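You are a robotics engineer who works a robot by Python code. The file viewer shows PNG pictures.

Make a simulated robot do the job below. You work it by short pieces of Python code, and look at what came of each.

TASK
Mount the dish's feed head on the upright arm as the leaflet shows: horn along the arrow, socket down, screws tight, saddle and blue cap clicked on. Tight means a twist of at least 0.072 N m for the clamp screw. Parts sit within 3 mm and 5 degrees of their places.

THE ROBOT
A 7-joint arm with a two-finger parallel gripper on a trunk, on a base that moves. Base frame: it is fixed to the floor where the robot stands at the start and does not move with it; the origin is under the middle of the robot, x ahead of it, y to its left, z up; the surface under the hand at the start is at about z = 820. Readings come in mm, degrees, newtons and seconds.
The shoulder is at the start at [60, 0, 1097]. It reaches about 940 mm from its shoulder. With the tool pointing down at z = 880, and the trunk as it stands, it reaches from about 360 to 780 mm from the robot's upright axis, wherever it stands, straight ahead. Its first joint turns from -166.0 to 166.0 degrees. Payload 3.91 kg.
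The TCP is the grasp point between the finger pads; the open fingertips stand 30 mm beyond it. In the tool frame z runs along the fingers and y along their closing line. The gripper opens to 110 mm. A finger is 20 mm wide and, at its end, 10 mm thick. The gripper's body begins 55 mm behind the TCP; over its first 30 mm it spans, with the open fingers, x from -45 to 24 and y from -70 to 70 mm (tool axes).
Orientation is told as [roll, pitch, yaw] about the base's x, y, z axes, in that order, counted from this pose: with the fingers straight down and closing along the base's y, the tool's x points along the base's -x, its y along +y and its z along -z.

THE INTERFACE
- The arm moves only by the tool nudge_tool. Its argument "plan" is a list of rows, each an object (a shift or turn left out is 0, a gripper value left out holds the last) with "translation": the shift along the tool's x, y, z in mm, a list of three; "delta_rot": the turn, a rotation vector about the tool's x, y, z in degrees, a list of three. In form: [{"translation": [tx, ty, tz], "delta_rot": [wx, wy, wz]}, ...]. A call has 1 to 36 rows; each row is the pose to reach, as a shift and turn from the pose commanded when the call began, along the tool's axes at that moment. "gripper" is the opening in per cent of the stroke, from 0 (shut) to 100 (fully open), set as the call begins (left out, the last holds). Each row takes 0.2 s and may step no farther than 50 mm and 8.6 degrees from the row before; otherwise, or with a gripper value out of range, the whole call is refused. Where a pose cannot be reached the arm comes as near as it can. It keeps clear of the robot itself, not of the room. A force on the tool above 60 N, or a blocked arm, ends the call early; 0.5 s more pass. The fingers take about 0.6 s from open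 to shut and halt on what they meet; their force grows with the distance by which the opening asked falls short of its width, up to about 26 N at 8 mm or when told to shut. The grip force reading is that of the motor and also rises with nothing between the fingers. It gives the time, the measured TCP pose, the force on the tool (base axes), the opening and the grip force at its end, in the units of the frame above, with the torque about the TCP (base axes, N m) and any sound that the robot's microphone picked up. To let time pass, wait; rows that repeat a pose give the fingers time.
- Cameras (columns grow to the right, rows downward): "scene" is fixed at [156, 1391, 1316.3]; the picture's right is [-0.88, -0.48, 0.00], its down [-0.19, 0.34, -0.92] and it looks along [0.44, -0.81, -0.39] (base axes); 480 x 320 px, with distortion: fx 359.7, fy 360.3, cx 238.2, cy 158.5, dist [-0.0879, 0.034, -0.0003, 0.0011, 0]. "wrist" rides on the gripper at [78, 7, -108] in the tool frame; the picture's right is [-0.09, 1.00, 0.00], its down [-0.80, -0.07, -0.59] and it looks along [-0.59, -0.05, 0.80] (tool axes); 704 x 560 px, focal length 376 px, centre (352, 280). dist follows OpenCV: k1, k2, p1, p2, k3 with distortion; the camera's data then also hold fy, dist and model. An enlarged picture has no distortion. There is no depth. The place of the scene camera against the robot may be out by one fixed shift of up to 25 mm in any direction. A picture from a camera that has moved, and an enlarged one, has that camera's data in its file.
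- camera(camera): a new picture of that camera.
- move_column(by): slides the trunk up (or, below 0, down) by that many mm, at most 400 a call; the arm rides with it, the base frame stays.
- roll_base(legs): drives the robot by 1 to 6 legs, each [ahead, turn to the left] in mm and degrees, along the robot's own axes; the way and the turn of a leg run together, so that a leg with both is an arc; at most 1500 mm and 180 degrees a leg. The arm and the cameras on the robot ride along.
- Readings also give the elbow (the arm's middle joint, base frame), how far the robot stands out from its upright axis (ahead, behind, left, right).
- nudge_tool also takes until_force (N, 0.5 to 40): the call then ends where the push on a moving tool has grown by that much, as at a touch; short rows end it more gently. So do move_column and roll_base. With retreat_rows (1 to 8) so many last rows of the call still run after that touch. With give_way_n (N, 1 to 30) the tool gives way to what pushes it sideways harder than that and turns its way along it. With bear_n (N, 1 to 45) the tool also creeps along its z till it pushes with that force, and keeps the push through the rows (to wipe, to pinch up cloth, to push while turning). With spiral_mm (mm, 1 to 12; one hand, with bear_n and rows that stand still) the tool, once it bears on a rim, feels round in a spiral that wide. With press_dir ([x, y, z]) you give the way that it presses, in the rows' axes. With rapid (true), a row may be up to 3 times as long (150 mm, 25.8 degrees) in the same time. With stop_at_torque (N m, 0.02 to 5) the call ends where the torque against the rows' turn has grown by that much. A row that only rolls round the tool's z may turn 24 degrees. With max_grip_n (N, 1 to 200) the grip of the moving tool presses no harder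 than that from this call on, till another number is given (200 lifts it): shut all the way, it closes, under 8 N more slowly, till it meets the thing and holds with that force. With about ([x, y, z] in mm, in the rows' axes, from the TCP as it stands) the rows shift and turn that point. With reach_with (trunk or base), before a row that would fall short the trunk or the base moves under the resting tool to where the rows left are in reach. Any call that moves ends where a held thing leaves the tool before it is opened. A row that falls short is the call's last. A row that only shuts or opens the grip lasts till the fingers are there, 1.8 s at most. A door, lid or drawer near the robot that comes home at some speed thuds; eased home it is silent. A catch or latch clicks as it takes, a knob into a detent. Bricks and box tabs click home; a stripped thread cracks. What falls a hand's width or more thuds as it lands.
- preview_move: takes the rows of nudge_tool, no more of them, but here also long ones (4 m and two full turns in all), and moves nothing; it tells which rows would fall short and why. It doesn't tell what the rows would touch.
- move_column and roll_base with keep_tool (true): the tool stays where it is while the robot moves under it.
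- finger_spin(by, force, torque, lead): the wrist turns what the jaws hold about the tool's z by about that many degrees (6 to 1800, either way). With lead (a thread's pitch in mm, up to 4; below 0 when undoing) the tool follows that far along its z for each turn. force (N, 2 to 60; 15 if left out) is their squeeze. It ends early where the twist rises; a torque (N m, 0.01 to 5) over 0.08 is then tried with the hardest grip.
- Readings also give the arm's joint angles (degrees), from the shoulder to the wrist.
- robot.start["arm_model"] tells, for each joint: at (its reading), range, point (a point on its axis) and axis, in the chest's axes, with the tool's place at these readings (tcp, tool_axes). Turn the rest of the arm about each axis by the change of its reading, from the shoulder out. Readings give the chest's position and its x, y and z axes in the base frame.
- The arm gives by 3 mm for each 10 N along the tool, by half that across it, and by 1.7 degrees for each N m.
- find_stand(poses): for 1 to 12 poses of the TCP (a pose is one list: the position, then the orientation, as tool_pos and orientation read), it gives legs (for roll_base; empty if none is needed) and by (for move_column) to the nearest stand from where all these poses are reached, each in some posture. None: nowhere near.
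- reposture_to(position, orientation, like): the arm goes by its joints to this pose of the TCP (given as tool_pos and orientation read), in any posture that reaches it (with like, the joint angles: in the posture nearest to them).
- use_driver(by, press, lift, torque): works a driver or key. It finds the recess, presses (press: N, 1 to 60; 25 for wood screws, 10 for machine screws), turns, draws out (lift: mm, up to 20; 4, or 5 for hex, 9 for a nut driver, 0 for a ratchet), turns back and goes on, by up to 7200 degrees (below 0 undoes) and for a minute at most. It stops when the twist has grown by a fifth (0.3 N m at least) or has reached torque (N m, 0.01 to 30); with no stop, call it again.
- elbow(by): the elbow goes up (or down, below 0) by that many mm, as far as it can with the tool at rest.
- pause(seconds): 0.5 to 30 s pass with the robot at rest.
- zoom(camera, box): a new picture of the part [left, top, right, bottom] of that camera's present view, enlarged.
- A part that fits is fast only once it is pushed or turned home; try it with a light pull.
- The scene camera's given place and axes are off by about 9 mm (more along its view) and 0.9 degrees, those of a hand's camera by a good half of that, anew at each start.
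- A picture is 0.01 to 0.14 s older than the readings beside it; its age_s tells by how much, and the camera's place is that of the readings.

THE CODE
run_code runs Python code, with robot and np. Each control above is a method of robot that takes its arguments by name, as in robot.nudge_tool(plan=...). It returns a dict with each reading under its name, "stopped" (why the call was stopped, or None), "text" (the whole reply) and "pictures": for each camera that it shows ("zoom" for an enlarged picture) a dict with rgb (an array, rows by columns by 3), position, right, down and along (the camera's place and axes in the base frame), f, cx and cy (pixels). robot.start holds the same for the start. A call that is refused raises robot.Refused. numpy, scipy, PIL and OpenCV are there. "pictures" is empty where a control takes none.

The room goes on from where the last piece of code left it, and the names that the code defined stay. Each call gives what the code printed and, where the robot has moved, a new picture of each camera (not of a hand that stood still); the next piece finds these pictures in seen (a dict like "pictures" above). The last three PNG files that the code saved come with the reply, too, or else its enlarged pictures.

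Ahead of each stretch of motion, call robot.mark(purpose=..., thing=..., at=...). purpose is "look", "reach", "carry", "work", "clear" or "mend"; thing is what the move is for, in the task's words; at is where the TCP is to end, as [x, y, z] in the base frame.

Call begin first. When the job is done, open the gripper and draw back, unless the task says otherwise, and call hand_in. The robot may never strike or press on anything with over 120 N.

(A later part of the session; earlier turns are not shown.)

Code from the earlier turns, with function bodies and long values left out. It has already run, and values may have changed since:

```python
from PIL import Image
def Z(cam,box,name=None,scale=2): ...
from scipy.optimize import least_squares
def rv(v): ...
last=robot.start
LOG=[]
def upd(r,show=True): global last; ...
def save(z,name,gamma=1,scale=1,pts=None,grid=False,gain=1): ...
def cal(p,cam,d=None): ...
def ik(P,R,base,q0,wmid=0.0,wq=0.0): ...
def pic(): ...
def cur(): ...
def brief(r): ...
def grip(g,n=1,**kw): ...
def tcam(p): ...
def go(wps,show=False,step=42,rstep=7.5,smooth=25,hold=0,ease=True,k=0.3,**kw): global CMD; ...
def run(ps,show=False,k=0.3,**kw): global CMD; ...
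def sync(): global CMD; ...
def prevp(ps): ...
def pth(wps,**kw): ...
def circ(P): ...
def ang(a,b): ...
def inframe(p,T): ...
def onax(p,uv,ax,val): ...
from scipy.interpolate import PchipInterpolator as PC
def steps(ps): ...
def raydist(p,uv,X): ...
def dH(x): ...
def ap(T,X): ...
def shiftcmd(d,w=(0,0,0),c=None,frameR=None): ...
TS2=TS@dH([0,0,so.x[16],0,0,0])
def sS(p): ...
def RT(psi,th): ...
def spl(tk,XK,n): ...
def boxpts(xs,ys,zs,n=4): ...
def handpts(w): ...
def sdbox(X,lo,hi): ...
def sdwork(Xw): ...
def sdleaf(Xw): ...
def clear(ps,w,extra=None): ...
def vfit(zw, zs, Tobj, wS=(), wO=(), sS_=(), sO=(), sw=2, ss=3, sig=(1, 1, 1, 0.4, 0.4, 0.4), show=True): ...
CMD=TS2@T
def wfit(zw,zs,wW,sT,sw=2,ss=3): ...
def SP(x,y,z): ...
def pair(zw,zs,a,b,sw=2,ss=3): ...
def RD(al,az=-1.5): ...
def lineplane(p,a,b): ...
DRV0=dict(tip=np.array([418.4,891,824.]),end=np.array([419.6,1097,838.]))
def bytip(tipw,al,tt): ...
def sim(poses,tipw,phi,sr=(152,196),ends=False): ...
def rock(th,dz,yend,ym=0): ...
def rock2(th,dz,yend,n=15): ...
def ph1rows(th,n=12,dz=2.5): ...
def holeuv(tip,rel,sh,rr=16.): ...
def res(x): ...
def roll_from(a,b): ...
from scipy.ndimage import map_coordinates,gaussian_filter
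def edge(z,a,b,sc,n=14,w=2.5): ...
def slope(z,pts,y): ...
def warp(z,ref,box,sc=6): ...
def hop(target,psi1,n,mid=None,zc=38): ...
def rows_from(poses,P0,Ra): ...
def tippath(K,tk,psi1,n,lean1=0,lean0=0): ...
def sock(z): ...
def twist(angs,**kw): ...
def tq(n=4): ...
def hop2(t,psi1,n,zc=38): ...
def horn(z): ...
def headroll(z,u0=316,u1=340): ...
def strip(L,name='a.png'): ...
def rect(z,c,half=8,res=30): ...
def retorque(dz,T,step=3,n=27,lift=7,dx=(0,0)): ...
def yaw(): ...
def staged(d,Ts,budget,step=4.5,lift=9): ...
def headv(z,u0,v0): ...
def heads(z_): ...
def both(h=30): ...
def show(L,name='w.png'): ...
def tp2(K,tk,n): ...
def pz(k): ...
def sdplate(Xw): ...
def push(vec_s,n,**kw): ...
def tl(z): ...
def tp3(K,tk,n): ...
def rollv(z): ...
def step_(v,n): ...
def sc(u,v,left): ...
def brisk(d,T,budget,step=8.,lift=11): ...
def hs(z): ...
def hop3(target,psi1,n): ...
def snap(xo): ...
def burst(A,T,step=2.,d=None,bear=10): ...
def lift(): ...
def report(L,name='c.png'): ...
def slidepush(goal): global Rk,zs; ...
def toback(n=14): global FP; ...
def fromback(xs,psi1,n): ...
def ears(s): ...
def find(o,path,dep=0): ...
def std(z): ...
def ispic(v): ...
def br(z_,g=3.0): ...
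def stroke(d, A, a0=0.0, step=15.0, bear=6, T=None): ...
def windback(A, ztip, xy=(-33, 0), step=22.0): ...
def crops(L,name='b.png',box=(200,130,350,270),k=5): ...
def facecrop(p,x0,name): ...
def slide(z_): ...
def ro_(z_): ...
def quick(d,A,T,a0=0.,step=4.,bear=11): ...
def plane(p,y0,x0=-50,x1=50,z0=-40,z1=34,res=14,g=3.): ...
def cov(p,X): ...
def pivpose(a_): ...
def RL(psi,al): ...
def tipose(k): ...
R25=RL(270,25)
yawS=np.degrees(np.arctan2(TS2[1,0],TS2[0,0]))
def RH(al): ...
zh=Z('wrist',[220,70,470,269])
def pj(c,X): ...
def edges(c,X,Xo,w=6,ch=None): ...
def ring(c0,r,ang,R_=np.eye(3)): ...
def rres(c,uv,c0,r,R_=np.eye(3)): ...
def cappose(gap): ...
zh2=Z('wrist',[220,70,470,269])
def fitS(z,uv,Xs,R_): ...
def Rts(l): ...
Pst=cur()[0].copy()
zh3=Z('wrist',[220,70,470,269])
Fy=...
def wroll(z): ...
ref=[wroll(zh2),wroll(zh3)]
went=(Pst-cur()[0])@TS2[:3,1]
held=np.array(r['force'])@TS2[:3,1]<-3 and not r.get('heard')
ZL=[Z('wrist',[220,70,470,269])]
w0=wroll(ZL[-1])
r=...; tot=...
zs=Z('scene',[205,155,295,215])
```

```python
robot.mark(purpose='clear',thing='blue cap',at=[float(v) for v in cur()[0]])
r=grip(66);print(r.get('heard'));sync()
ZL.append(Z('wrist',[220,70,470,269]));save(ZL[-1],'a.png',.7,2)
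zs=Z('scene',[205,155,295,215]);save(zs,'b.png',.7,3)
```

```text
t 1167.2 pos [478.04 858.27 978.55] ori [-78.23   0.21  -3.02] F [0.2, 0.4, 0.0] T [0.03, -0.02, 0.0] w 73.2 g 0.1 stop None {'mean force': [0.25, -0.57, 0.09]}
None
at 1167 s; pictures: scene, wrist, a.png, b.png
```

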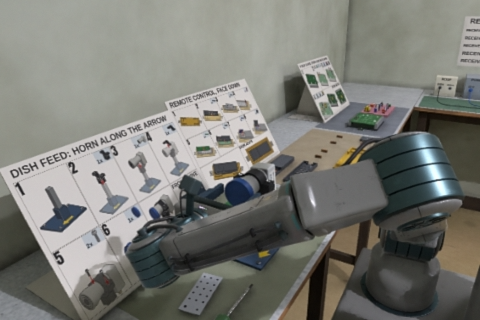

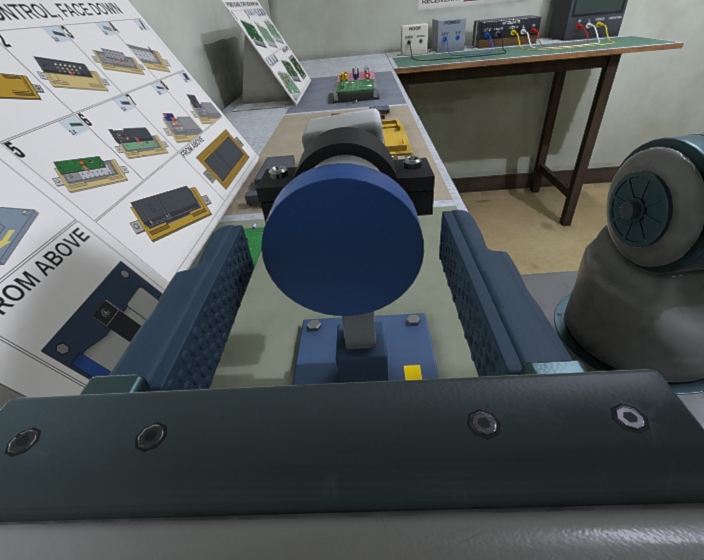

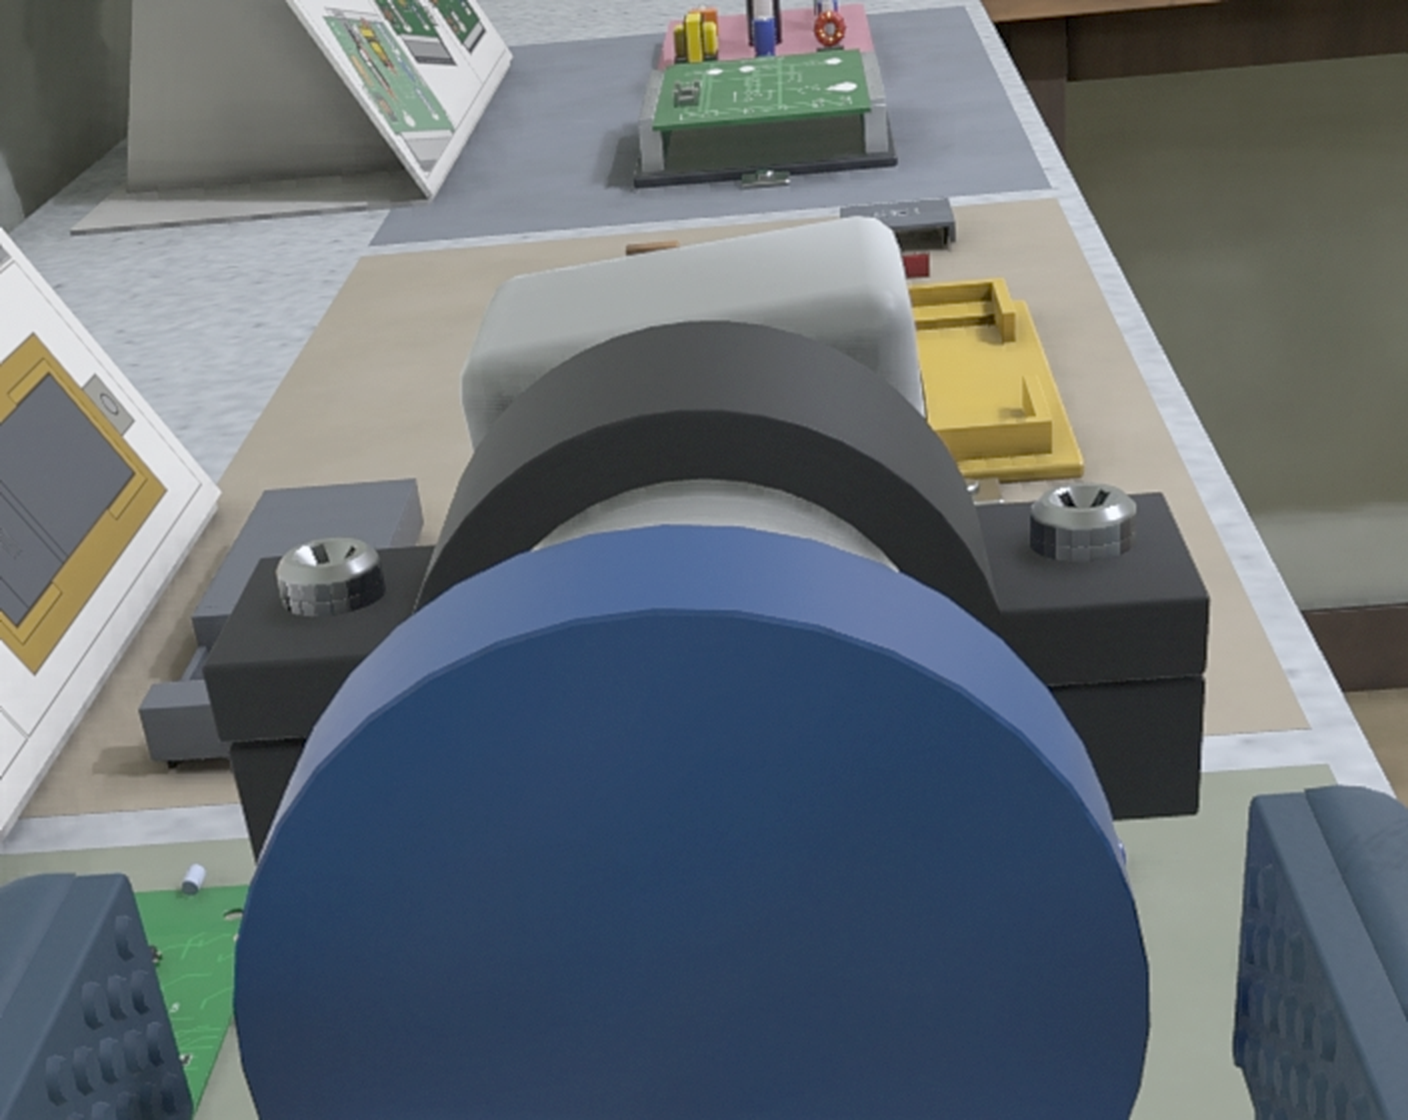

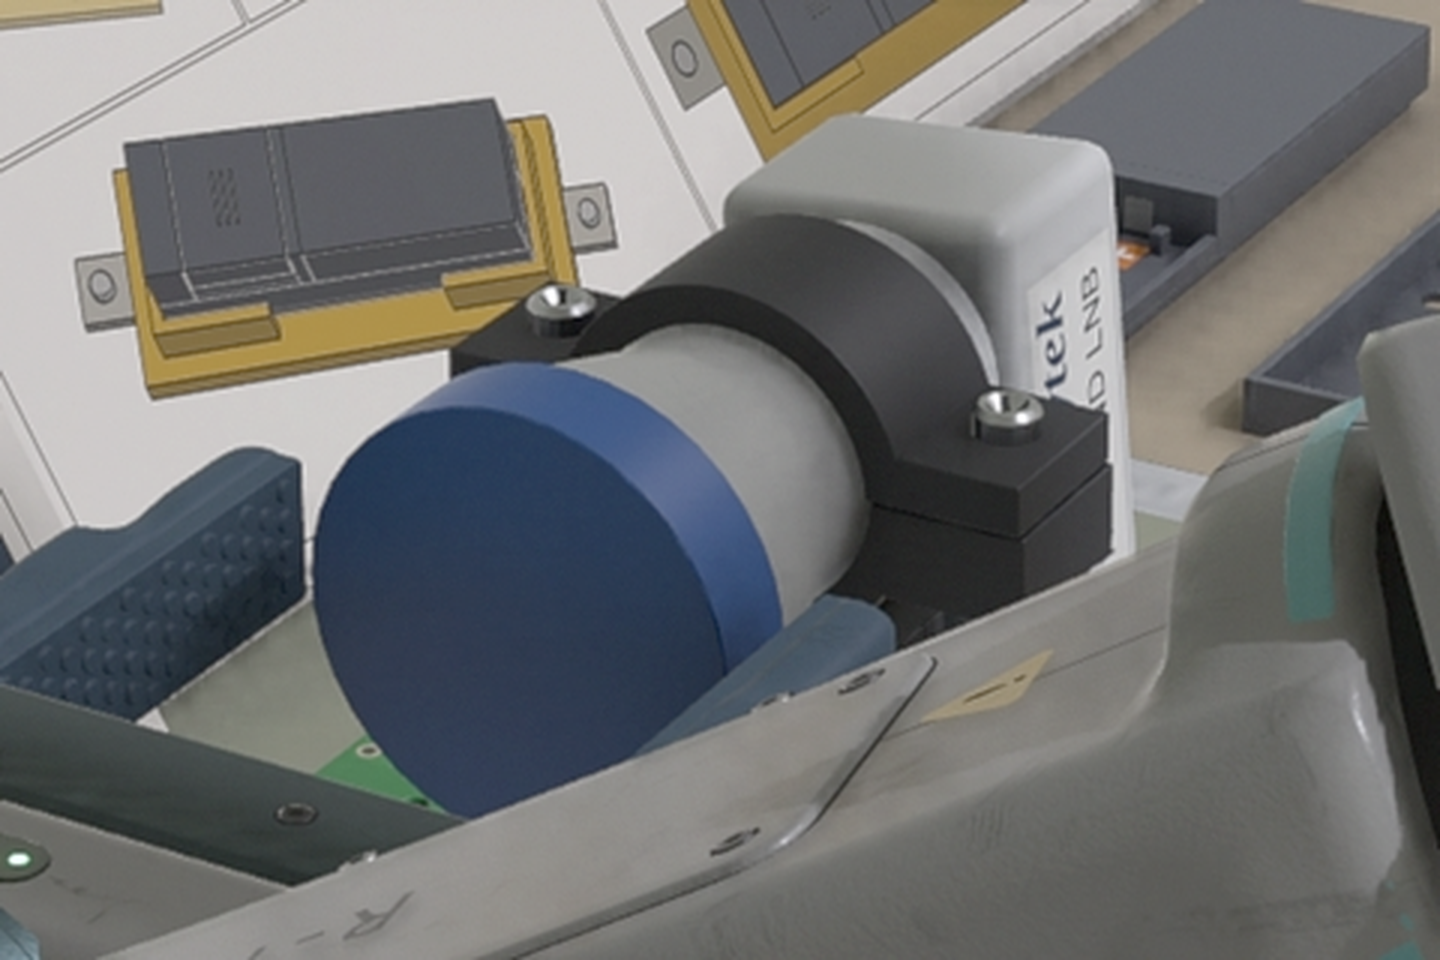

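```python
def wroll(z,dbg=False):
    c=inframe(cal(z,'w'),TS2);xs=np.linspace(-12,15,22)
    p=pj(c,np.c_[xs,0*xs-55.5,24.6-xs*.075]);im=z['rgb'][60:190].astype(float);B=im[...,2]-.55*im[...,0];s=np.arange(-4,18,.2)
    U_=p[:,0][:,None]+0*s;V_=p[:,1][:,None]+s
    pr=map_coordinates(gaussian_filter(B,(.7,1.5)),[V_-60.5,U_-.5],order=3);g=np.gradient(pr,axis=1)
    k0=gaussian_filter(np.median(g,0),3).argmax();g[:,:max(0,k0-13)]=-9;g[:,k0+14:]=-9
    v=V_[np.arange(len(xs)),g.argmax(1)]
    if dbg: print(s[k0],(2*np.c_[p[:,0],v])[::5].round().tolist())
    X=np.array([onax(c,q,1,-55.5) for q in np.c_[p[:,0],v]])
    i,j=np.triu_indices(len(xs),7);k=np.median((X[j,2]-X[i,2])/(X[j,0]-X[i,0]));e=X[:,2]-k*X[:,0];m=np.abs(e-np.median(e))<.12
    if m.sum()>8: k=np.polyfit(X[m,0],X[m,2],1)[0]
    return round(float(-np.degrees(np.arctan(k))),2),int(m.sum())
for z in [zh2,zh3]+ZL: print(wroll(z,True))
def cr(z,c): return np.array(Image.fromarray(br(z,1.3) if False else z['rgb'][c[1]-30:c[1]+30,c[0]-36:c[0]+36]).resize((432,360),Image.BICUBIC))
Image.fromarray(np.vstack([np.hstack([cr(zh2,(176,261)),cr(zh3,(166,290)),cr(ZL[-1],(165,288))]),np.hstack([cr(zh2,(528,236)),cr(zh3,(541,263)),cr(ZL[-1],(542,261))])])).save('a.png')
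z=Z('scene',[255,170,282,196],'b.png',3);save(z,'b.png',.55,3)
print(last['t'])
```

```text
10.000000000000012 [[797.0, 202.0], [740.0, 212.0], [682.0, 221.0], [625.0, 226.0], [568.0, 243.0]]
(3.38, 11)
8.20000000000001 [[819.0, 227.0], [757.0, 238.0], [696.0, 248.0], [636.0, 258.0], [575.0, 269.0]]
(4.65, 22)
14.800000000000018 [[825.0, 224.0], [763.0, 236.0], [702.0, 246.0], [641.0, 256.0], [580.0, 268.0]]
(4.98, 22)
16.000000000000018 [[810.0, 224.0], [749.0, 235.0], [687.0, 246.0], [627.0, 256.0], [566.0, 267.0]]
(4.7, 22)
1167.2
at 1167 s; pictures: a.png, b.png
```

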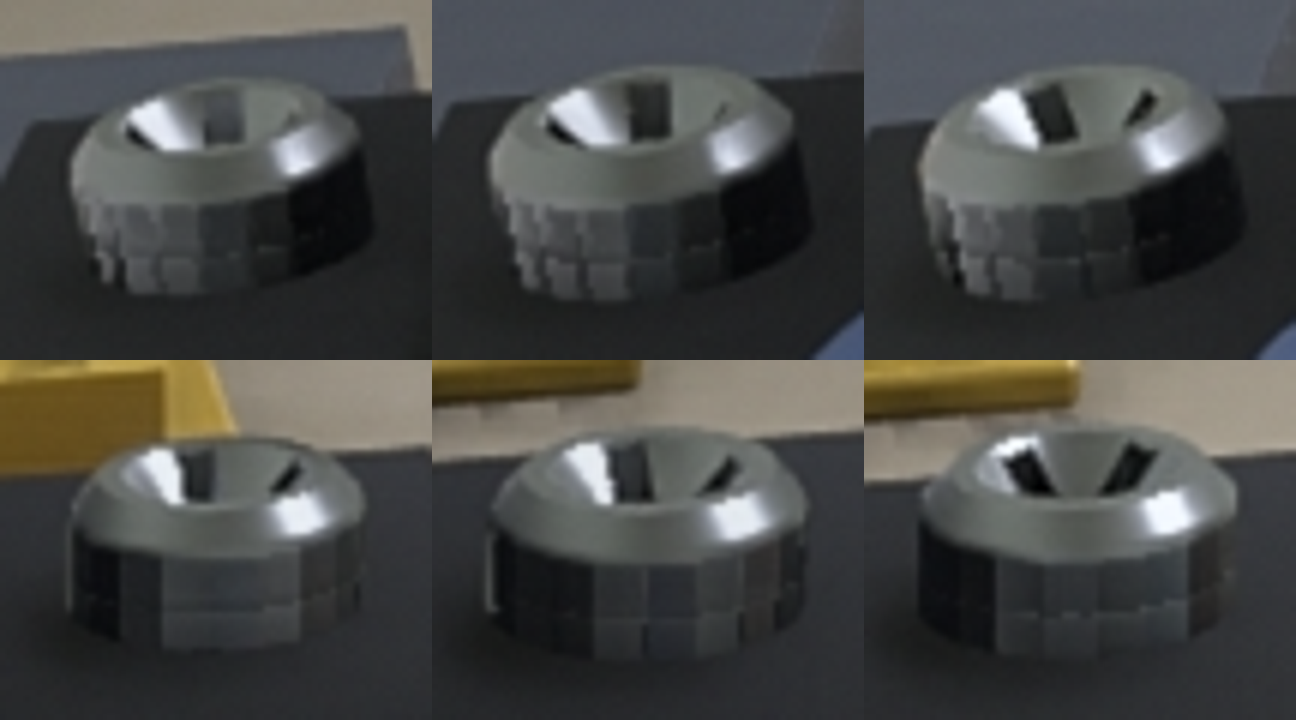

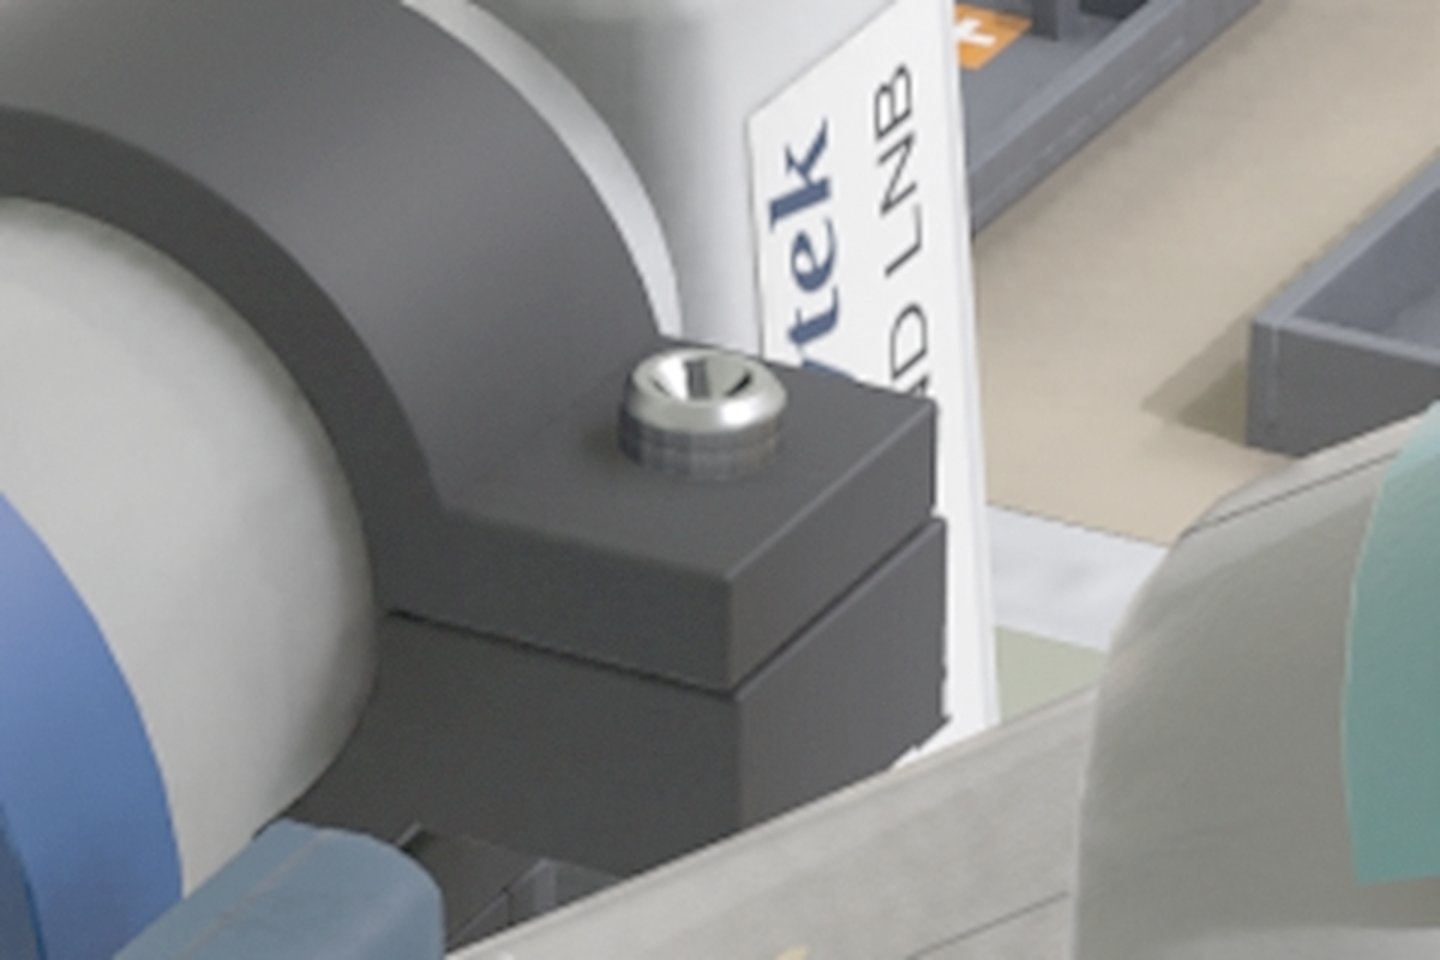

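```python
z0=Z('scene',[205,155,295,215])
robot.mark(purpose='work',thing='blue cap: light pull to check it',at=[float(v) for v in cur()[0]])
ra=robot.nudge_tool(plan=[dict(translation=[0,0,0])],gripper=0)
rb=robot.nudge_tool(plan=[dict(translation=[0,0,-z_]) for z_ in (1.8,3.2)])
rc=robot.nudge_tool(plan=[dict(translation=[0,0,0])],gripper=66)
for r in (ra,rb,rc): upd(r,False);brief(r);print(r.get('heard'))
sync()
ZL.append(Z('wrist',[220,70,470,269]));print(wroll(ZL[-1]))
zs=Z('scene',[205,155,295,215]);save(zs,'b.png',.7,3)
Image.fromarray(np.clip(128+2*(zs['rgb'].astype(int)-z0['rgb']),0,255).astype('uint8')).resize((1440,960)).save('c.png')
Image.fromarray(np.vstack([np.hstack([cr(z,(165,288)) for z in ZL]),np.hstack([cr(z,(542,261)) for z in ZL])])).save('a.png')
```

```text
t 1168.3 pos [479.55 858.31 977.49] ori [-78.2    0.24  -2.99] F [-0.1, -0.4, 2.6] T [-0.1, 0.02, -0.01] w 58.0 g 25.5 stop None {'mean force': [-0.27, -0.1, 1.16]}
None
t 1169.0 pos [479.54 858.31 977.49] ori [-78.2    0.24  -3.  ] F [2.4, -8.3, 0.7] T [-0.12, 0.03, 0.09] w 58.0 g 26.1 stop None {}
None
t 1170.4 pos [479.53 858.31 977.49] ori [-78.2    0.24  -3.  ] F [-0.3, 0.5, 0.1] T [0.05, 0.02, 0.02] w 72.7 g 0.1 stop None {'mean force': [0.2, -0.12, 0.71]}
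None
(4.15, 10)
at 1171 s; pictures: scene, wrist, b.png, c.png, a.png
```

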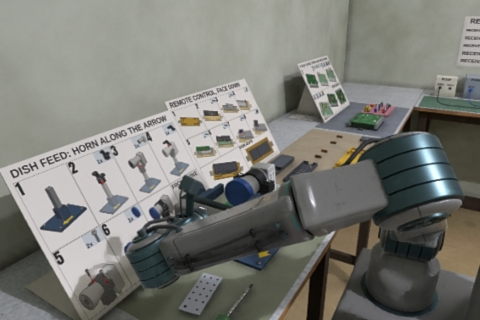

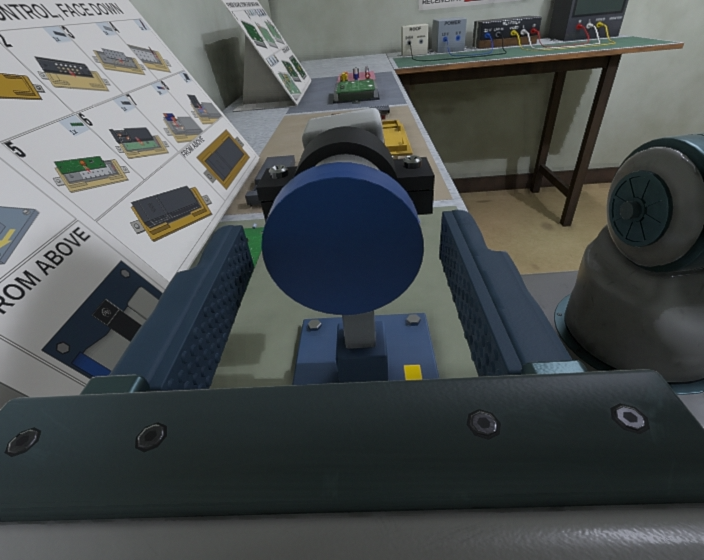

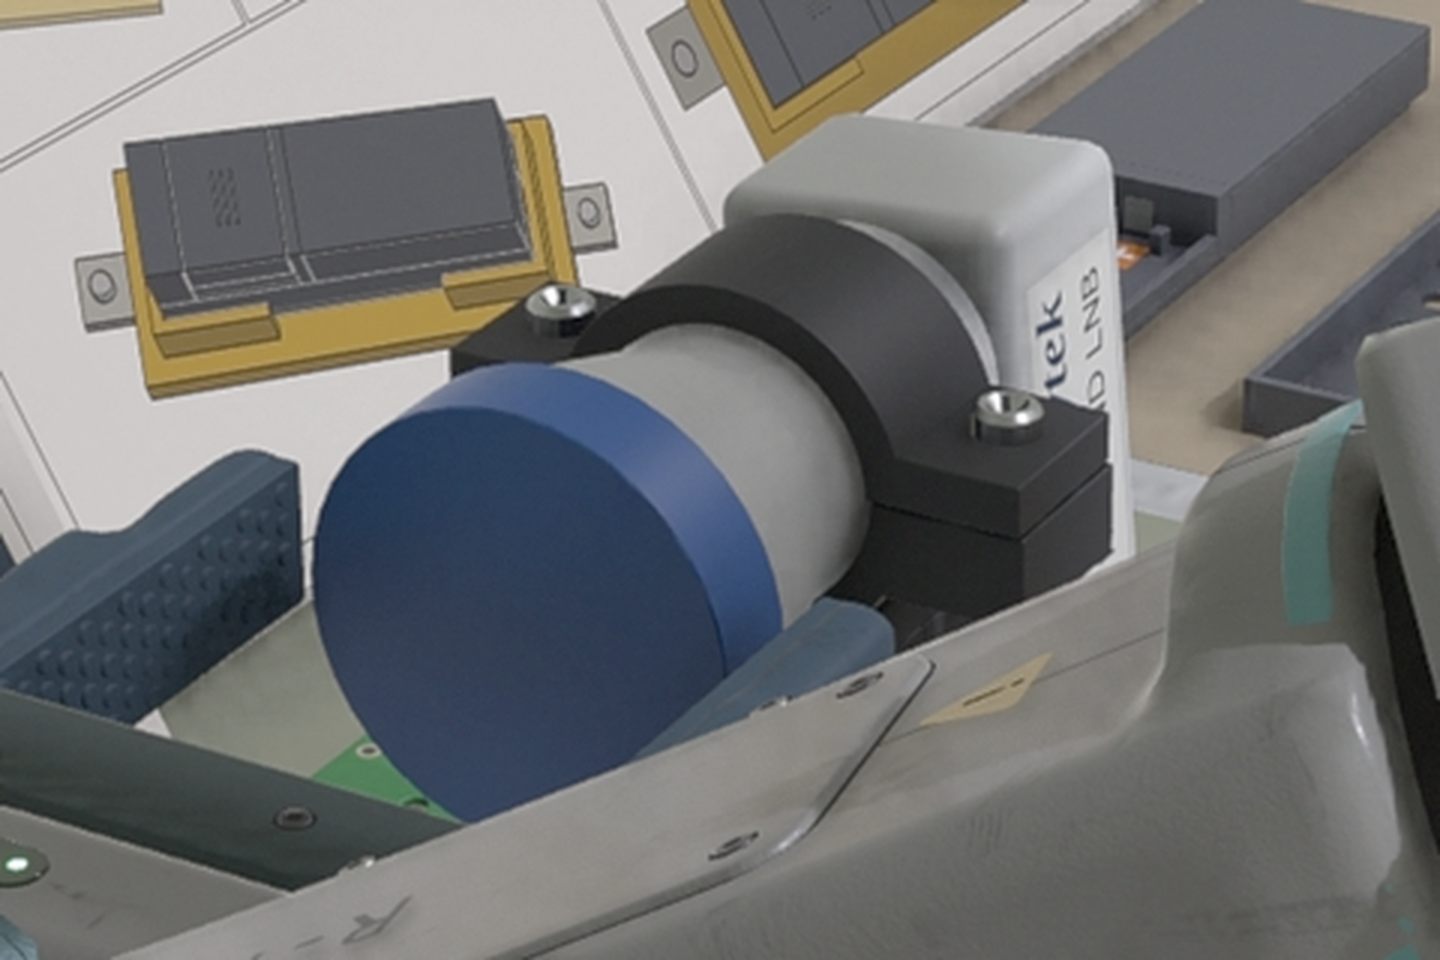

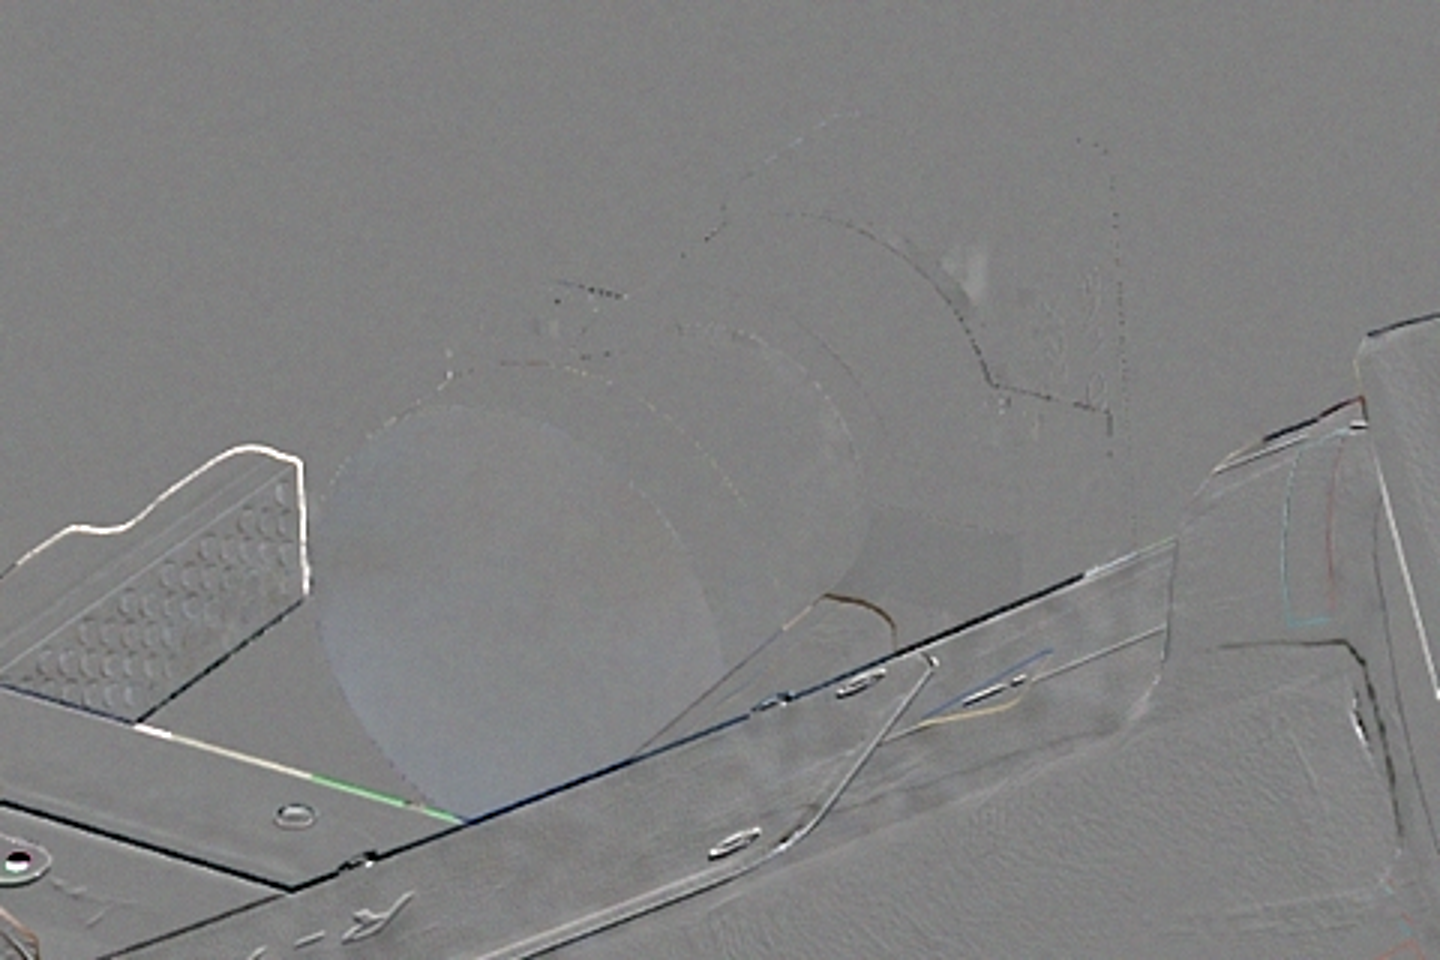

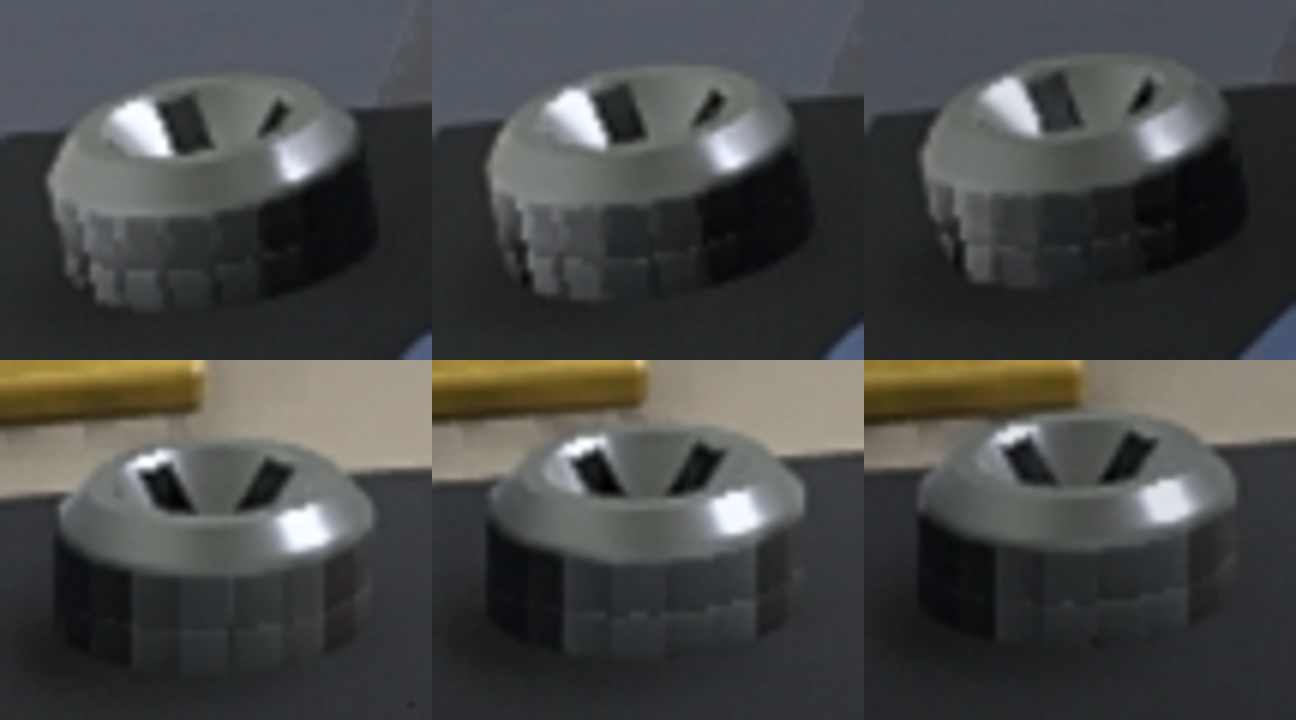

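```python
def vedge(z,us,vf,w,sign,chf=lambda im:im.mean(2)):
    B=gaussian_filter(chf(z['rgb'].astype(float)),(.6,1.));s=np.arange(-w,w,.05);us=np.array(us,float);V_=vf(us)[:,None]+s
    g=np.gradient(map_coordinates(B,[V_-.5,us[:,None]+0*s-.5],order=3),axis=1)*sign
    return np.c_[us,V_[np.arange(len(us)),g.argmax(1)]]
def lin(a,b): return lambda u:a[1]+(u-a[0])*(b[1]-a[1])/(b[0]-a[0])
def slope(z,p,y0):
    c=inframe(cal(z,'w'),TS2);X=np.array([onax(c,q,1,y0) for q in p]);s=least_squares(lambda k:X[:,2]-k[0]*X[:,0]-k[1],np.polyfit(X[:,0],X[:,2],1),loss='cauchy',f_scale=.04)
    return round(-np.degrees(np.arctan(s.x[0])),2),round(s.x[1],2),round(float(np.median(np.abs(s.fun))),3)
p=vedge(zh,np.r_[np.arange(186,203),np.arange(504,544)],lin((190,287),(540,259)),3,1);print('saddle bottom',slope(zh,p,12.5))
p=vedge(zh,np.arange(285,410),lin((285,59.5),(410,36.5)),2.5,1,lambda im:im[...,0]);print('box top',slope(zh,p,-55.5))
def zavg_(cam,box,n=6):
    L=[Z(cam,box) for i in range(n)];a=dict(L[0]);a['rgb']=np.mean([q['rgb'] for q in L],0);return a
za=zavg_('wrist',[285,80,402,173]);zb=zavg_('wrist',[285,295,440,418]);
for z,n in ((za,'a.png'),(zb,'b.png')): Image.fromarray(z['rgb'].astype('uint8')).resize((1408,1120),Image.BICUBIC).save(n)
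```

```text
saddle bottom (np.float64(0.11), np.float64(-12.46), 0.027)
box top (np.float64(4.83), np.float64(22.61), 0.025)
at 1171 s; pictures: a.png, b.png
```

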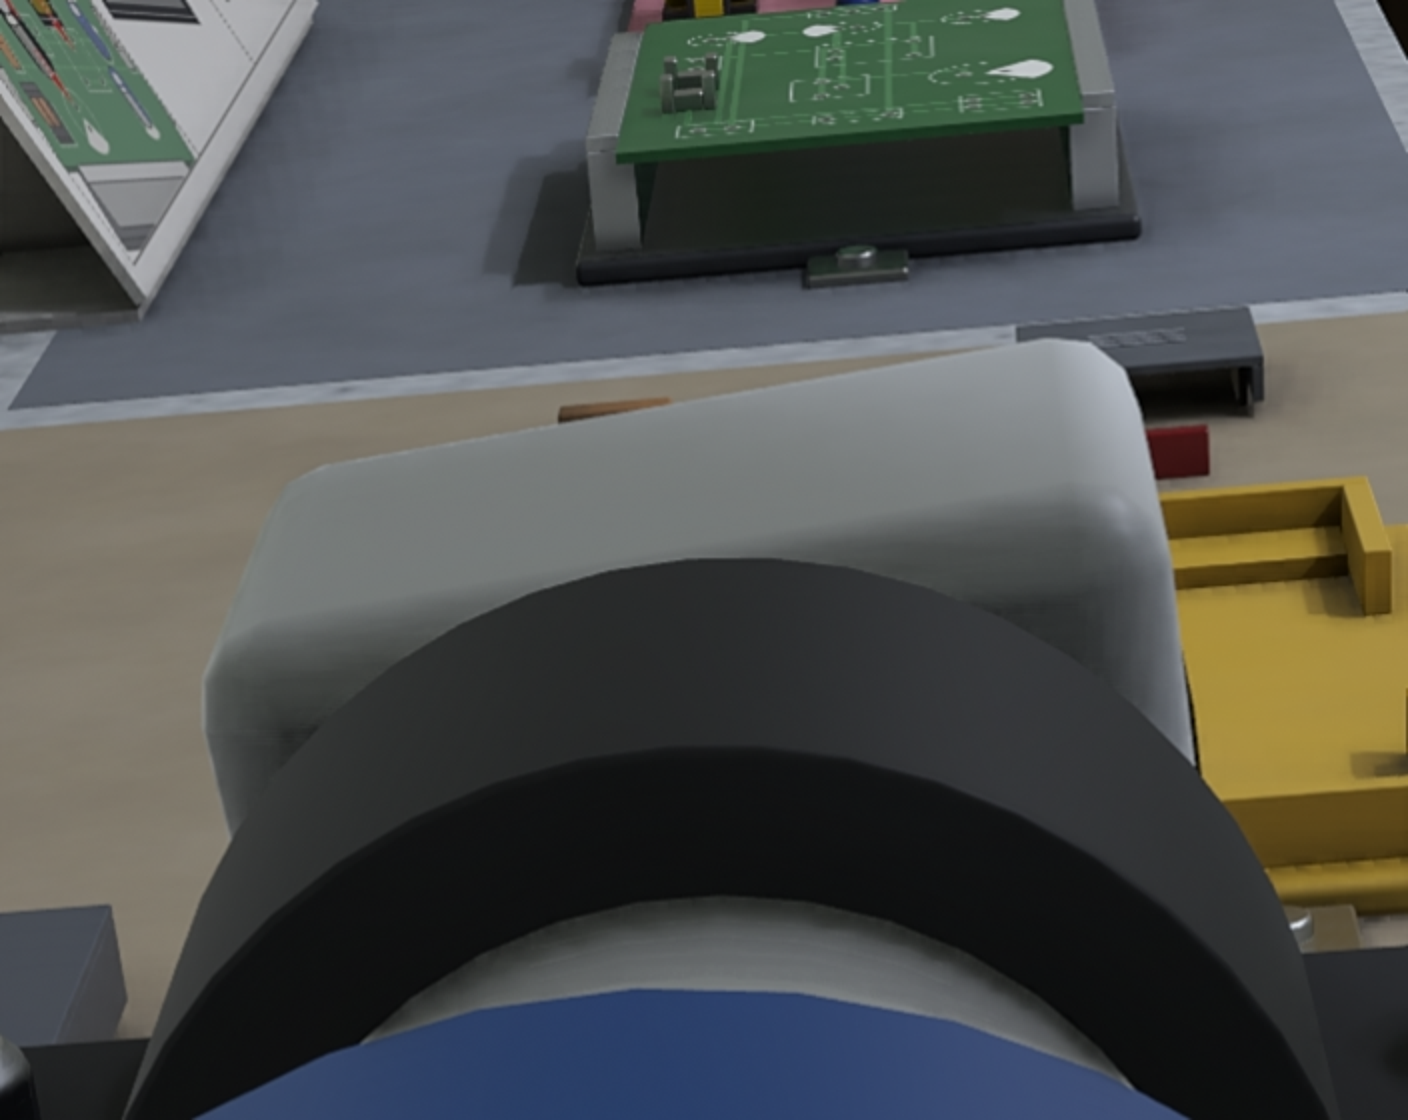

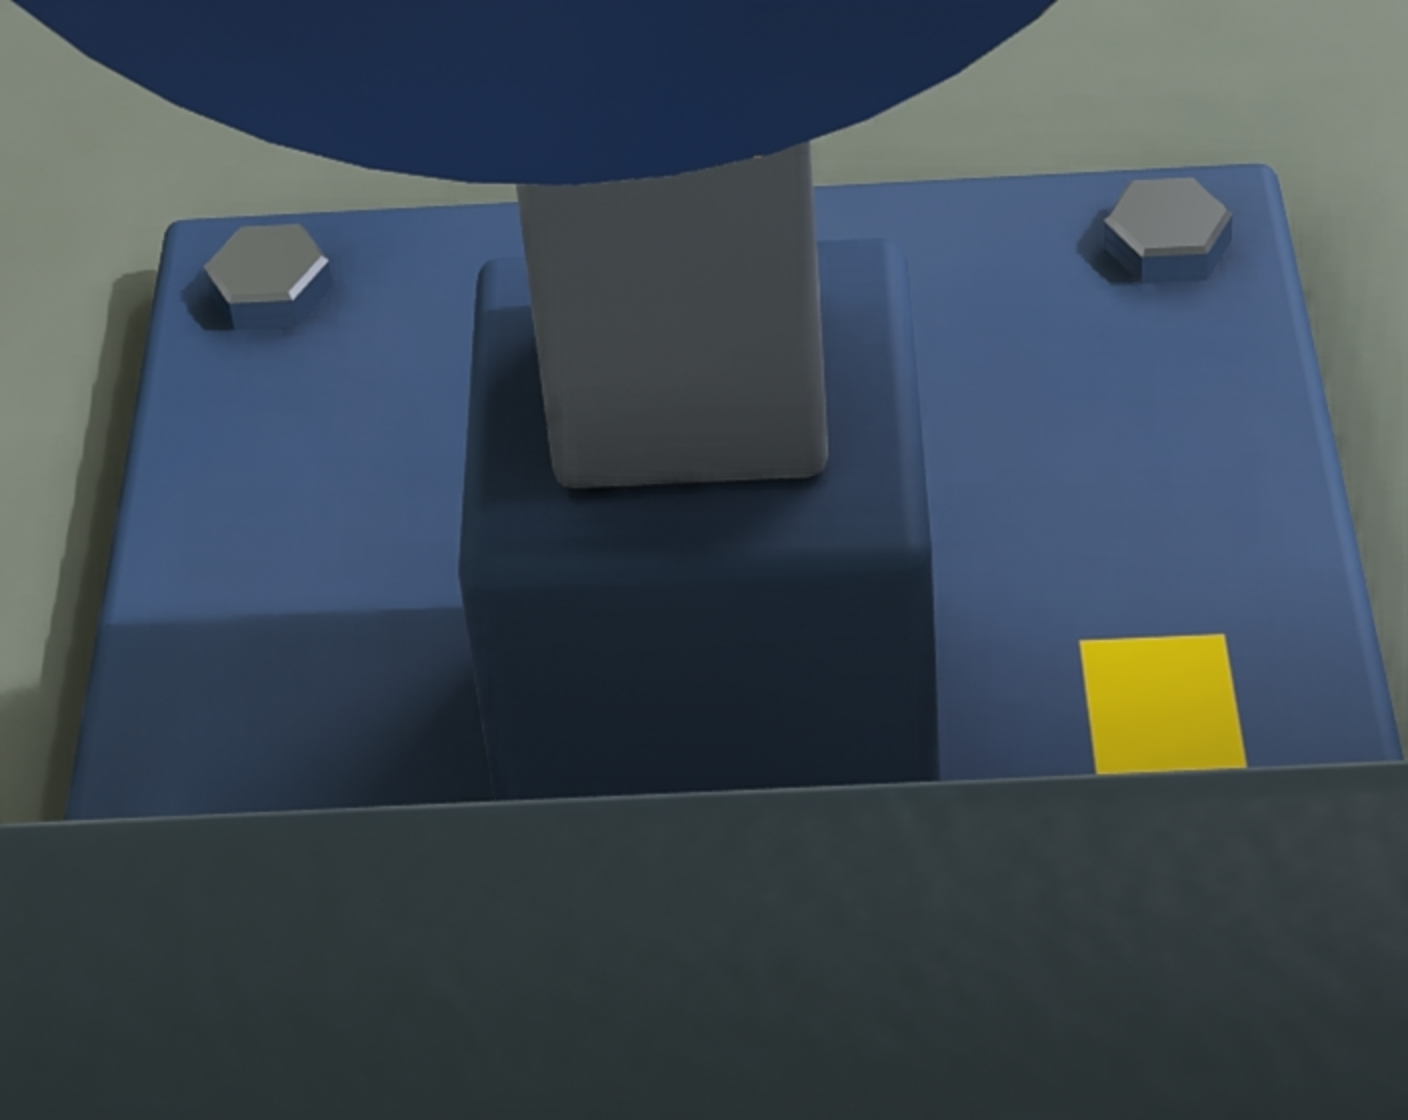

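```python
sync();P0=CMD[:3,3].copy()
K=np.array([[*P0,yawS,0],[*(P0+TS2[:3,1]*24),yawS,0],[462,960,965,-2,8],[426,1050,925,-.4,21],[419,1077,885,0,25],[419,1079,872,0,25]])
f=PC([0,1.8,4.3,7.3,9.5,11],K)
ps=[(k[:3],rv([0,0,k[3]])@RL(270,k[4])) for k in f(np.arange(1,12))]
print(steps(ps));a=clear(ps,73);pr=prevp(ps+[(np.array([419,1079,845.5]),R25)])
if 'every row' in pr['text']:
    robot.mark(purpose='mend',thing='screwdriver: fetch it to retighten the clamp screws',at=[419,1079,846])
    r=run(ps,k=1)
    zw=Z('wrist',[130,0,560,342]);save(cal(zw,'w'),'a.png',.7,1.5,[DRV0['tip'],[419.3,1062,836.5],DRV0['end']])
```

```text
(np.float64(38.97814615068834), np.float64(4.966060564947938))
clearance work/leaflet/table [  8.14 115.4   30.26] [ 0  0 10]
12 would fall short: row 6, 7, 8, 9, 10, 11, 12 (row 6: joint 6 at its end (1 is at the shoulder); short by 4.0 mm and 0.0 degrees; the last pose is in reach with the trunk moved by 50.0 mm; with reach_with the robot looks for a place from which the rows are in reach)
at 1171 s; pictures: scene, wrist
```

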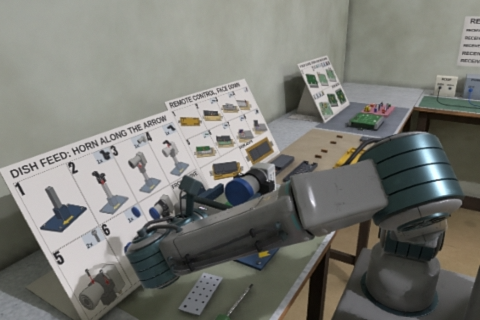

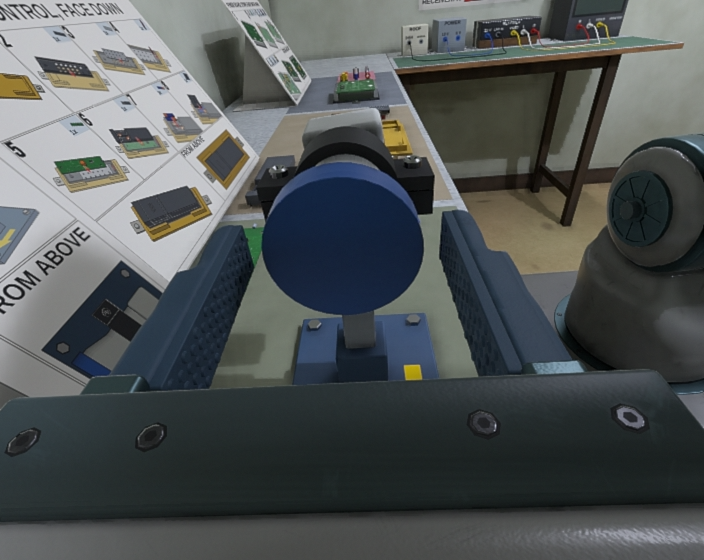

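```python
GD=np.array([419.4,1062.,837.3])
for cz in (889,950,1000,1060):
    for al in (26,28,30):
        R_=RL(270,al);P_=GD-R_[:,2]*19
        o=[]
        for dz in (0,30):
            q,e,pts=ik(P_+[0,0,dz],R_,(105.2,666.5,-1.97,cz),[-76.2,49.7,-14.2,77.7,-18.9,111.8,-28.5],0,.02);o.append((q[5].round(1),round(e,1)))
        tt=R_.T@(np.array([418.8,890,823.5])-P_)
        Rv=RL(270,al+90-4.6)
        q2,e2,_=ik(SP(-33,0,12)-Rv@tt,Rv,(105.2,666.5,-1.97,cz),[-10,-15,0,111,20,70,-70],.2,.02)
        print(cz,al,o,tt.round(1),q2.round(),round(e2,1))
```

```text
889 26 [(np.float64(115.0), np.float64(0.1)), (np.float64(115.0), np.float64(4.6))] [ 63.    0.6 179.6] [-13. -14.  -3.  93.  21.  98. -79.] 0.0
889 28 [(np.float64(115.0), np.float64(0.0)), (np.float64(115.0), np.float64(1.0))] [ 68.6   0.6 177.3] [-13. -15.  -4.  94.  22.  97. -80.] 0.0
889 30 [(np.float64(113.7), np.float64(0.0)), (np.float64(115.0), np.float64(0.0))] [ 74.    0.6 174.9] [-13. -15.  -6.  95.  24.  97. -81.] 0.0
950 26 [(np.float64(112.0), np.float64(0.0)), (np.float64(114.4), np.float64(0.0))] [ 63.    0.6 179.6] [-13. -16.  -4. 105.  20.  89. -82.] 0.0
950 28 [(np.float64(110.2), np.float64(0.0)), (np.float64(112.7), np.float64(0.0))] [ 68.6   0.6 177.3] [-13. -17.  -5. 106.  22.  88. -84.] 0.0
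950 30 [(np.float64(108.4), np.float64(0.0)), (np.float64(110.9), np.float64(0.0))] [ 74.    0.6 174.9] [-13. -17.  -6. 106.  24.  88. -85.] 0.0
1000 26 [(np.float64(108.6), np.float64(0.0)), (np.float64(110.6), np.float64(0.0))] [ 63.    0.6 179.6] [-13. -17.  -4. 114.  20.  81. -85.] 0.0
1000 28 [(np.float64(106.6), np.float64(0.0)), (np.float64(108.7), np.float64(0.0))] [ 68.6   0.6 177.3] [-13. -17.  -5. 114.  22.  81. -87.] 0.0
1000 30 [(np.float64(104.6), np.float64(0.0)), (np.float64(106.8), np.float64(0.0))] [ 74.    0.6 174.9] [-13. -17.  -6. 115.  24.  81. -88.] 0.0
1060 26 [(np.float64(105.4), np.float64(0.0)), (np.float64(106.9), np.float64(0.0))] [ 63.    0.6 179.6] [-13. -16.  -4. 123.  21.  72. -89.] 0.0
1060 28 [(np.float64(103.3), np.float64(0.0)), (np.float64(104.8), np.float64(0.0))] [ 68.6   0.6 177.3] [-13. -16.  -5. 123.  23.  72. -91.] 0.0
1060 30 [(np.float64(101.1), np.float64(0.0)), (np.float64(102.7), np.float64(0.0))] [ 74.    0.6 174.9] [-13. -16.  -6. 124.  25.  72. -93.] 0.0
at 1171 s; pictures: none, as the robot has not moved
```

```python
R26=RL(270,26);PG=GD-R26[:,2]*19;print(PG)
K=np.array([[*P0,yawS,0],[*(P0+TS2[:3,1]*24),yawS,0],[462,960,965,-2,9],[426,1050,925,-.4,22],[419,1077,885,0,26],[*(PG+[0,0,27]),0,26]])
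f=PC([0,1.8,4.3,7.3,9.5,11],K)
ps=[(k[:3],rv([0,0,k[3]])@RL(270,k[4])) for k in f(np.arange(1,12))]
robot.mark(purpose='clear',thing='blue cap',at=[float(v) for v in ps[3][0]])
r=run(ps[:4],k=0)
robot.mark(purpose='mend',thing='screwdriver: fetch it to retighten the clamp screws',at=[float(v) for v in PG])
r=upd(robot.move_column(by=100,keep_tool=True),False);brief(r);sync();print(r['joint angles'],r['chest position'])
pr=prevp(ps[4:]+[(PG,R26)]);print(steps(ps[4:]))
if 'every row' in pr['text']:
    r=run(ps[4:],k=1,gripper=48)
    zw=Z('wrist',[130,0,560,342]);save(cal(zw,'w'),'a.png',.7,1.5,[DRV0['tip'],GD,DRV0['end']])
```

```text
[ 419.4  1079.08  845.63]
t 1172.0 pos [463.94 953.85 969.62] ori [-70.49   0.53  -2.03] F [-0.8, 0.0, 0.1] T [0.01, 0.02, -0.01] w 72.7 g 0.0 stop None {}
  q [-94.2, 52.9, -58.4, 85.0, -24.3, 113.4, -63.0] elbow [184.4, 979.0, 1100.4] chest z 887.5
t 1174.2 pos [465.82 951.52 970.56] ori [-70.57   0.5   -2.07] F [-0.2, -0.5, 0.5] T [-0.02, 0.0, -0.01] w 72.7 g 0.1 stop None {}
[-92.5, 61.2, -54.1, 87.7, -16.1, 106.8, -56.1] [105.7, 666.3, 987.8]
8 every row is in reach
(np.float64(38.97814615068834), np.float64(4.942534442809555))
t 1176.1 pos [ 418.87 1080.8   871.56] ori [-51.55   0.25  -0.22] F [0.6, -0.5, 0.1] T [0.0, 0.01, 0.01] w 52.6 g 0.0 stop None {}
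  q [-91.9, 69.4, -47.5, 66.8, 4.8, 109.4, -45.7] elbow [194.5, 1028.5, 1098.9] chest z 987.7
at 1176 s; pictures: scene, wrist, a.png
```

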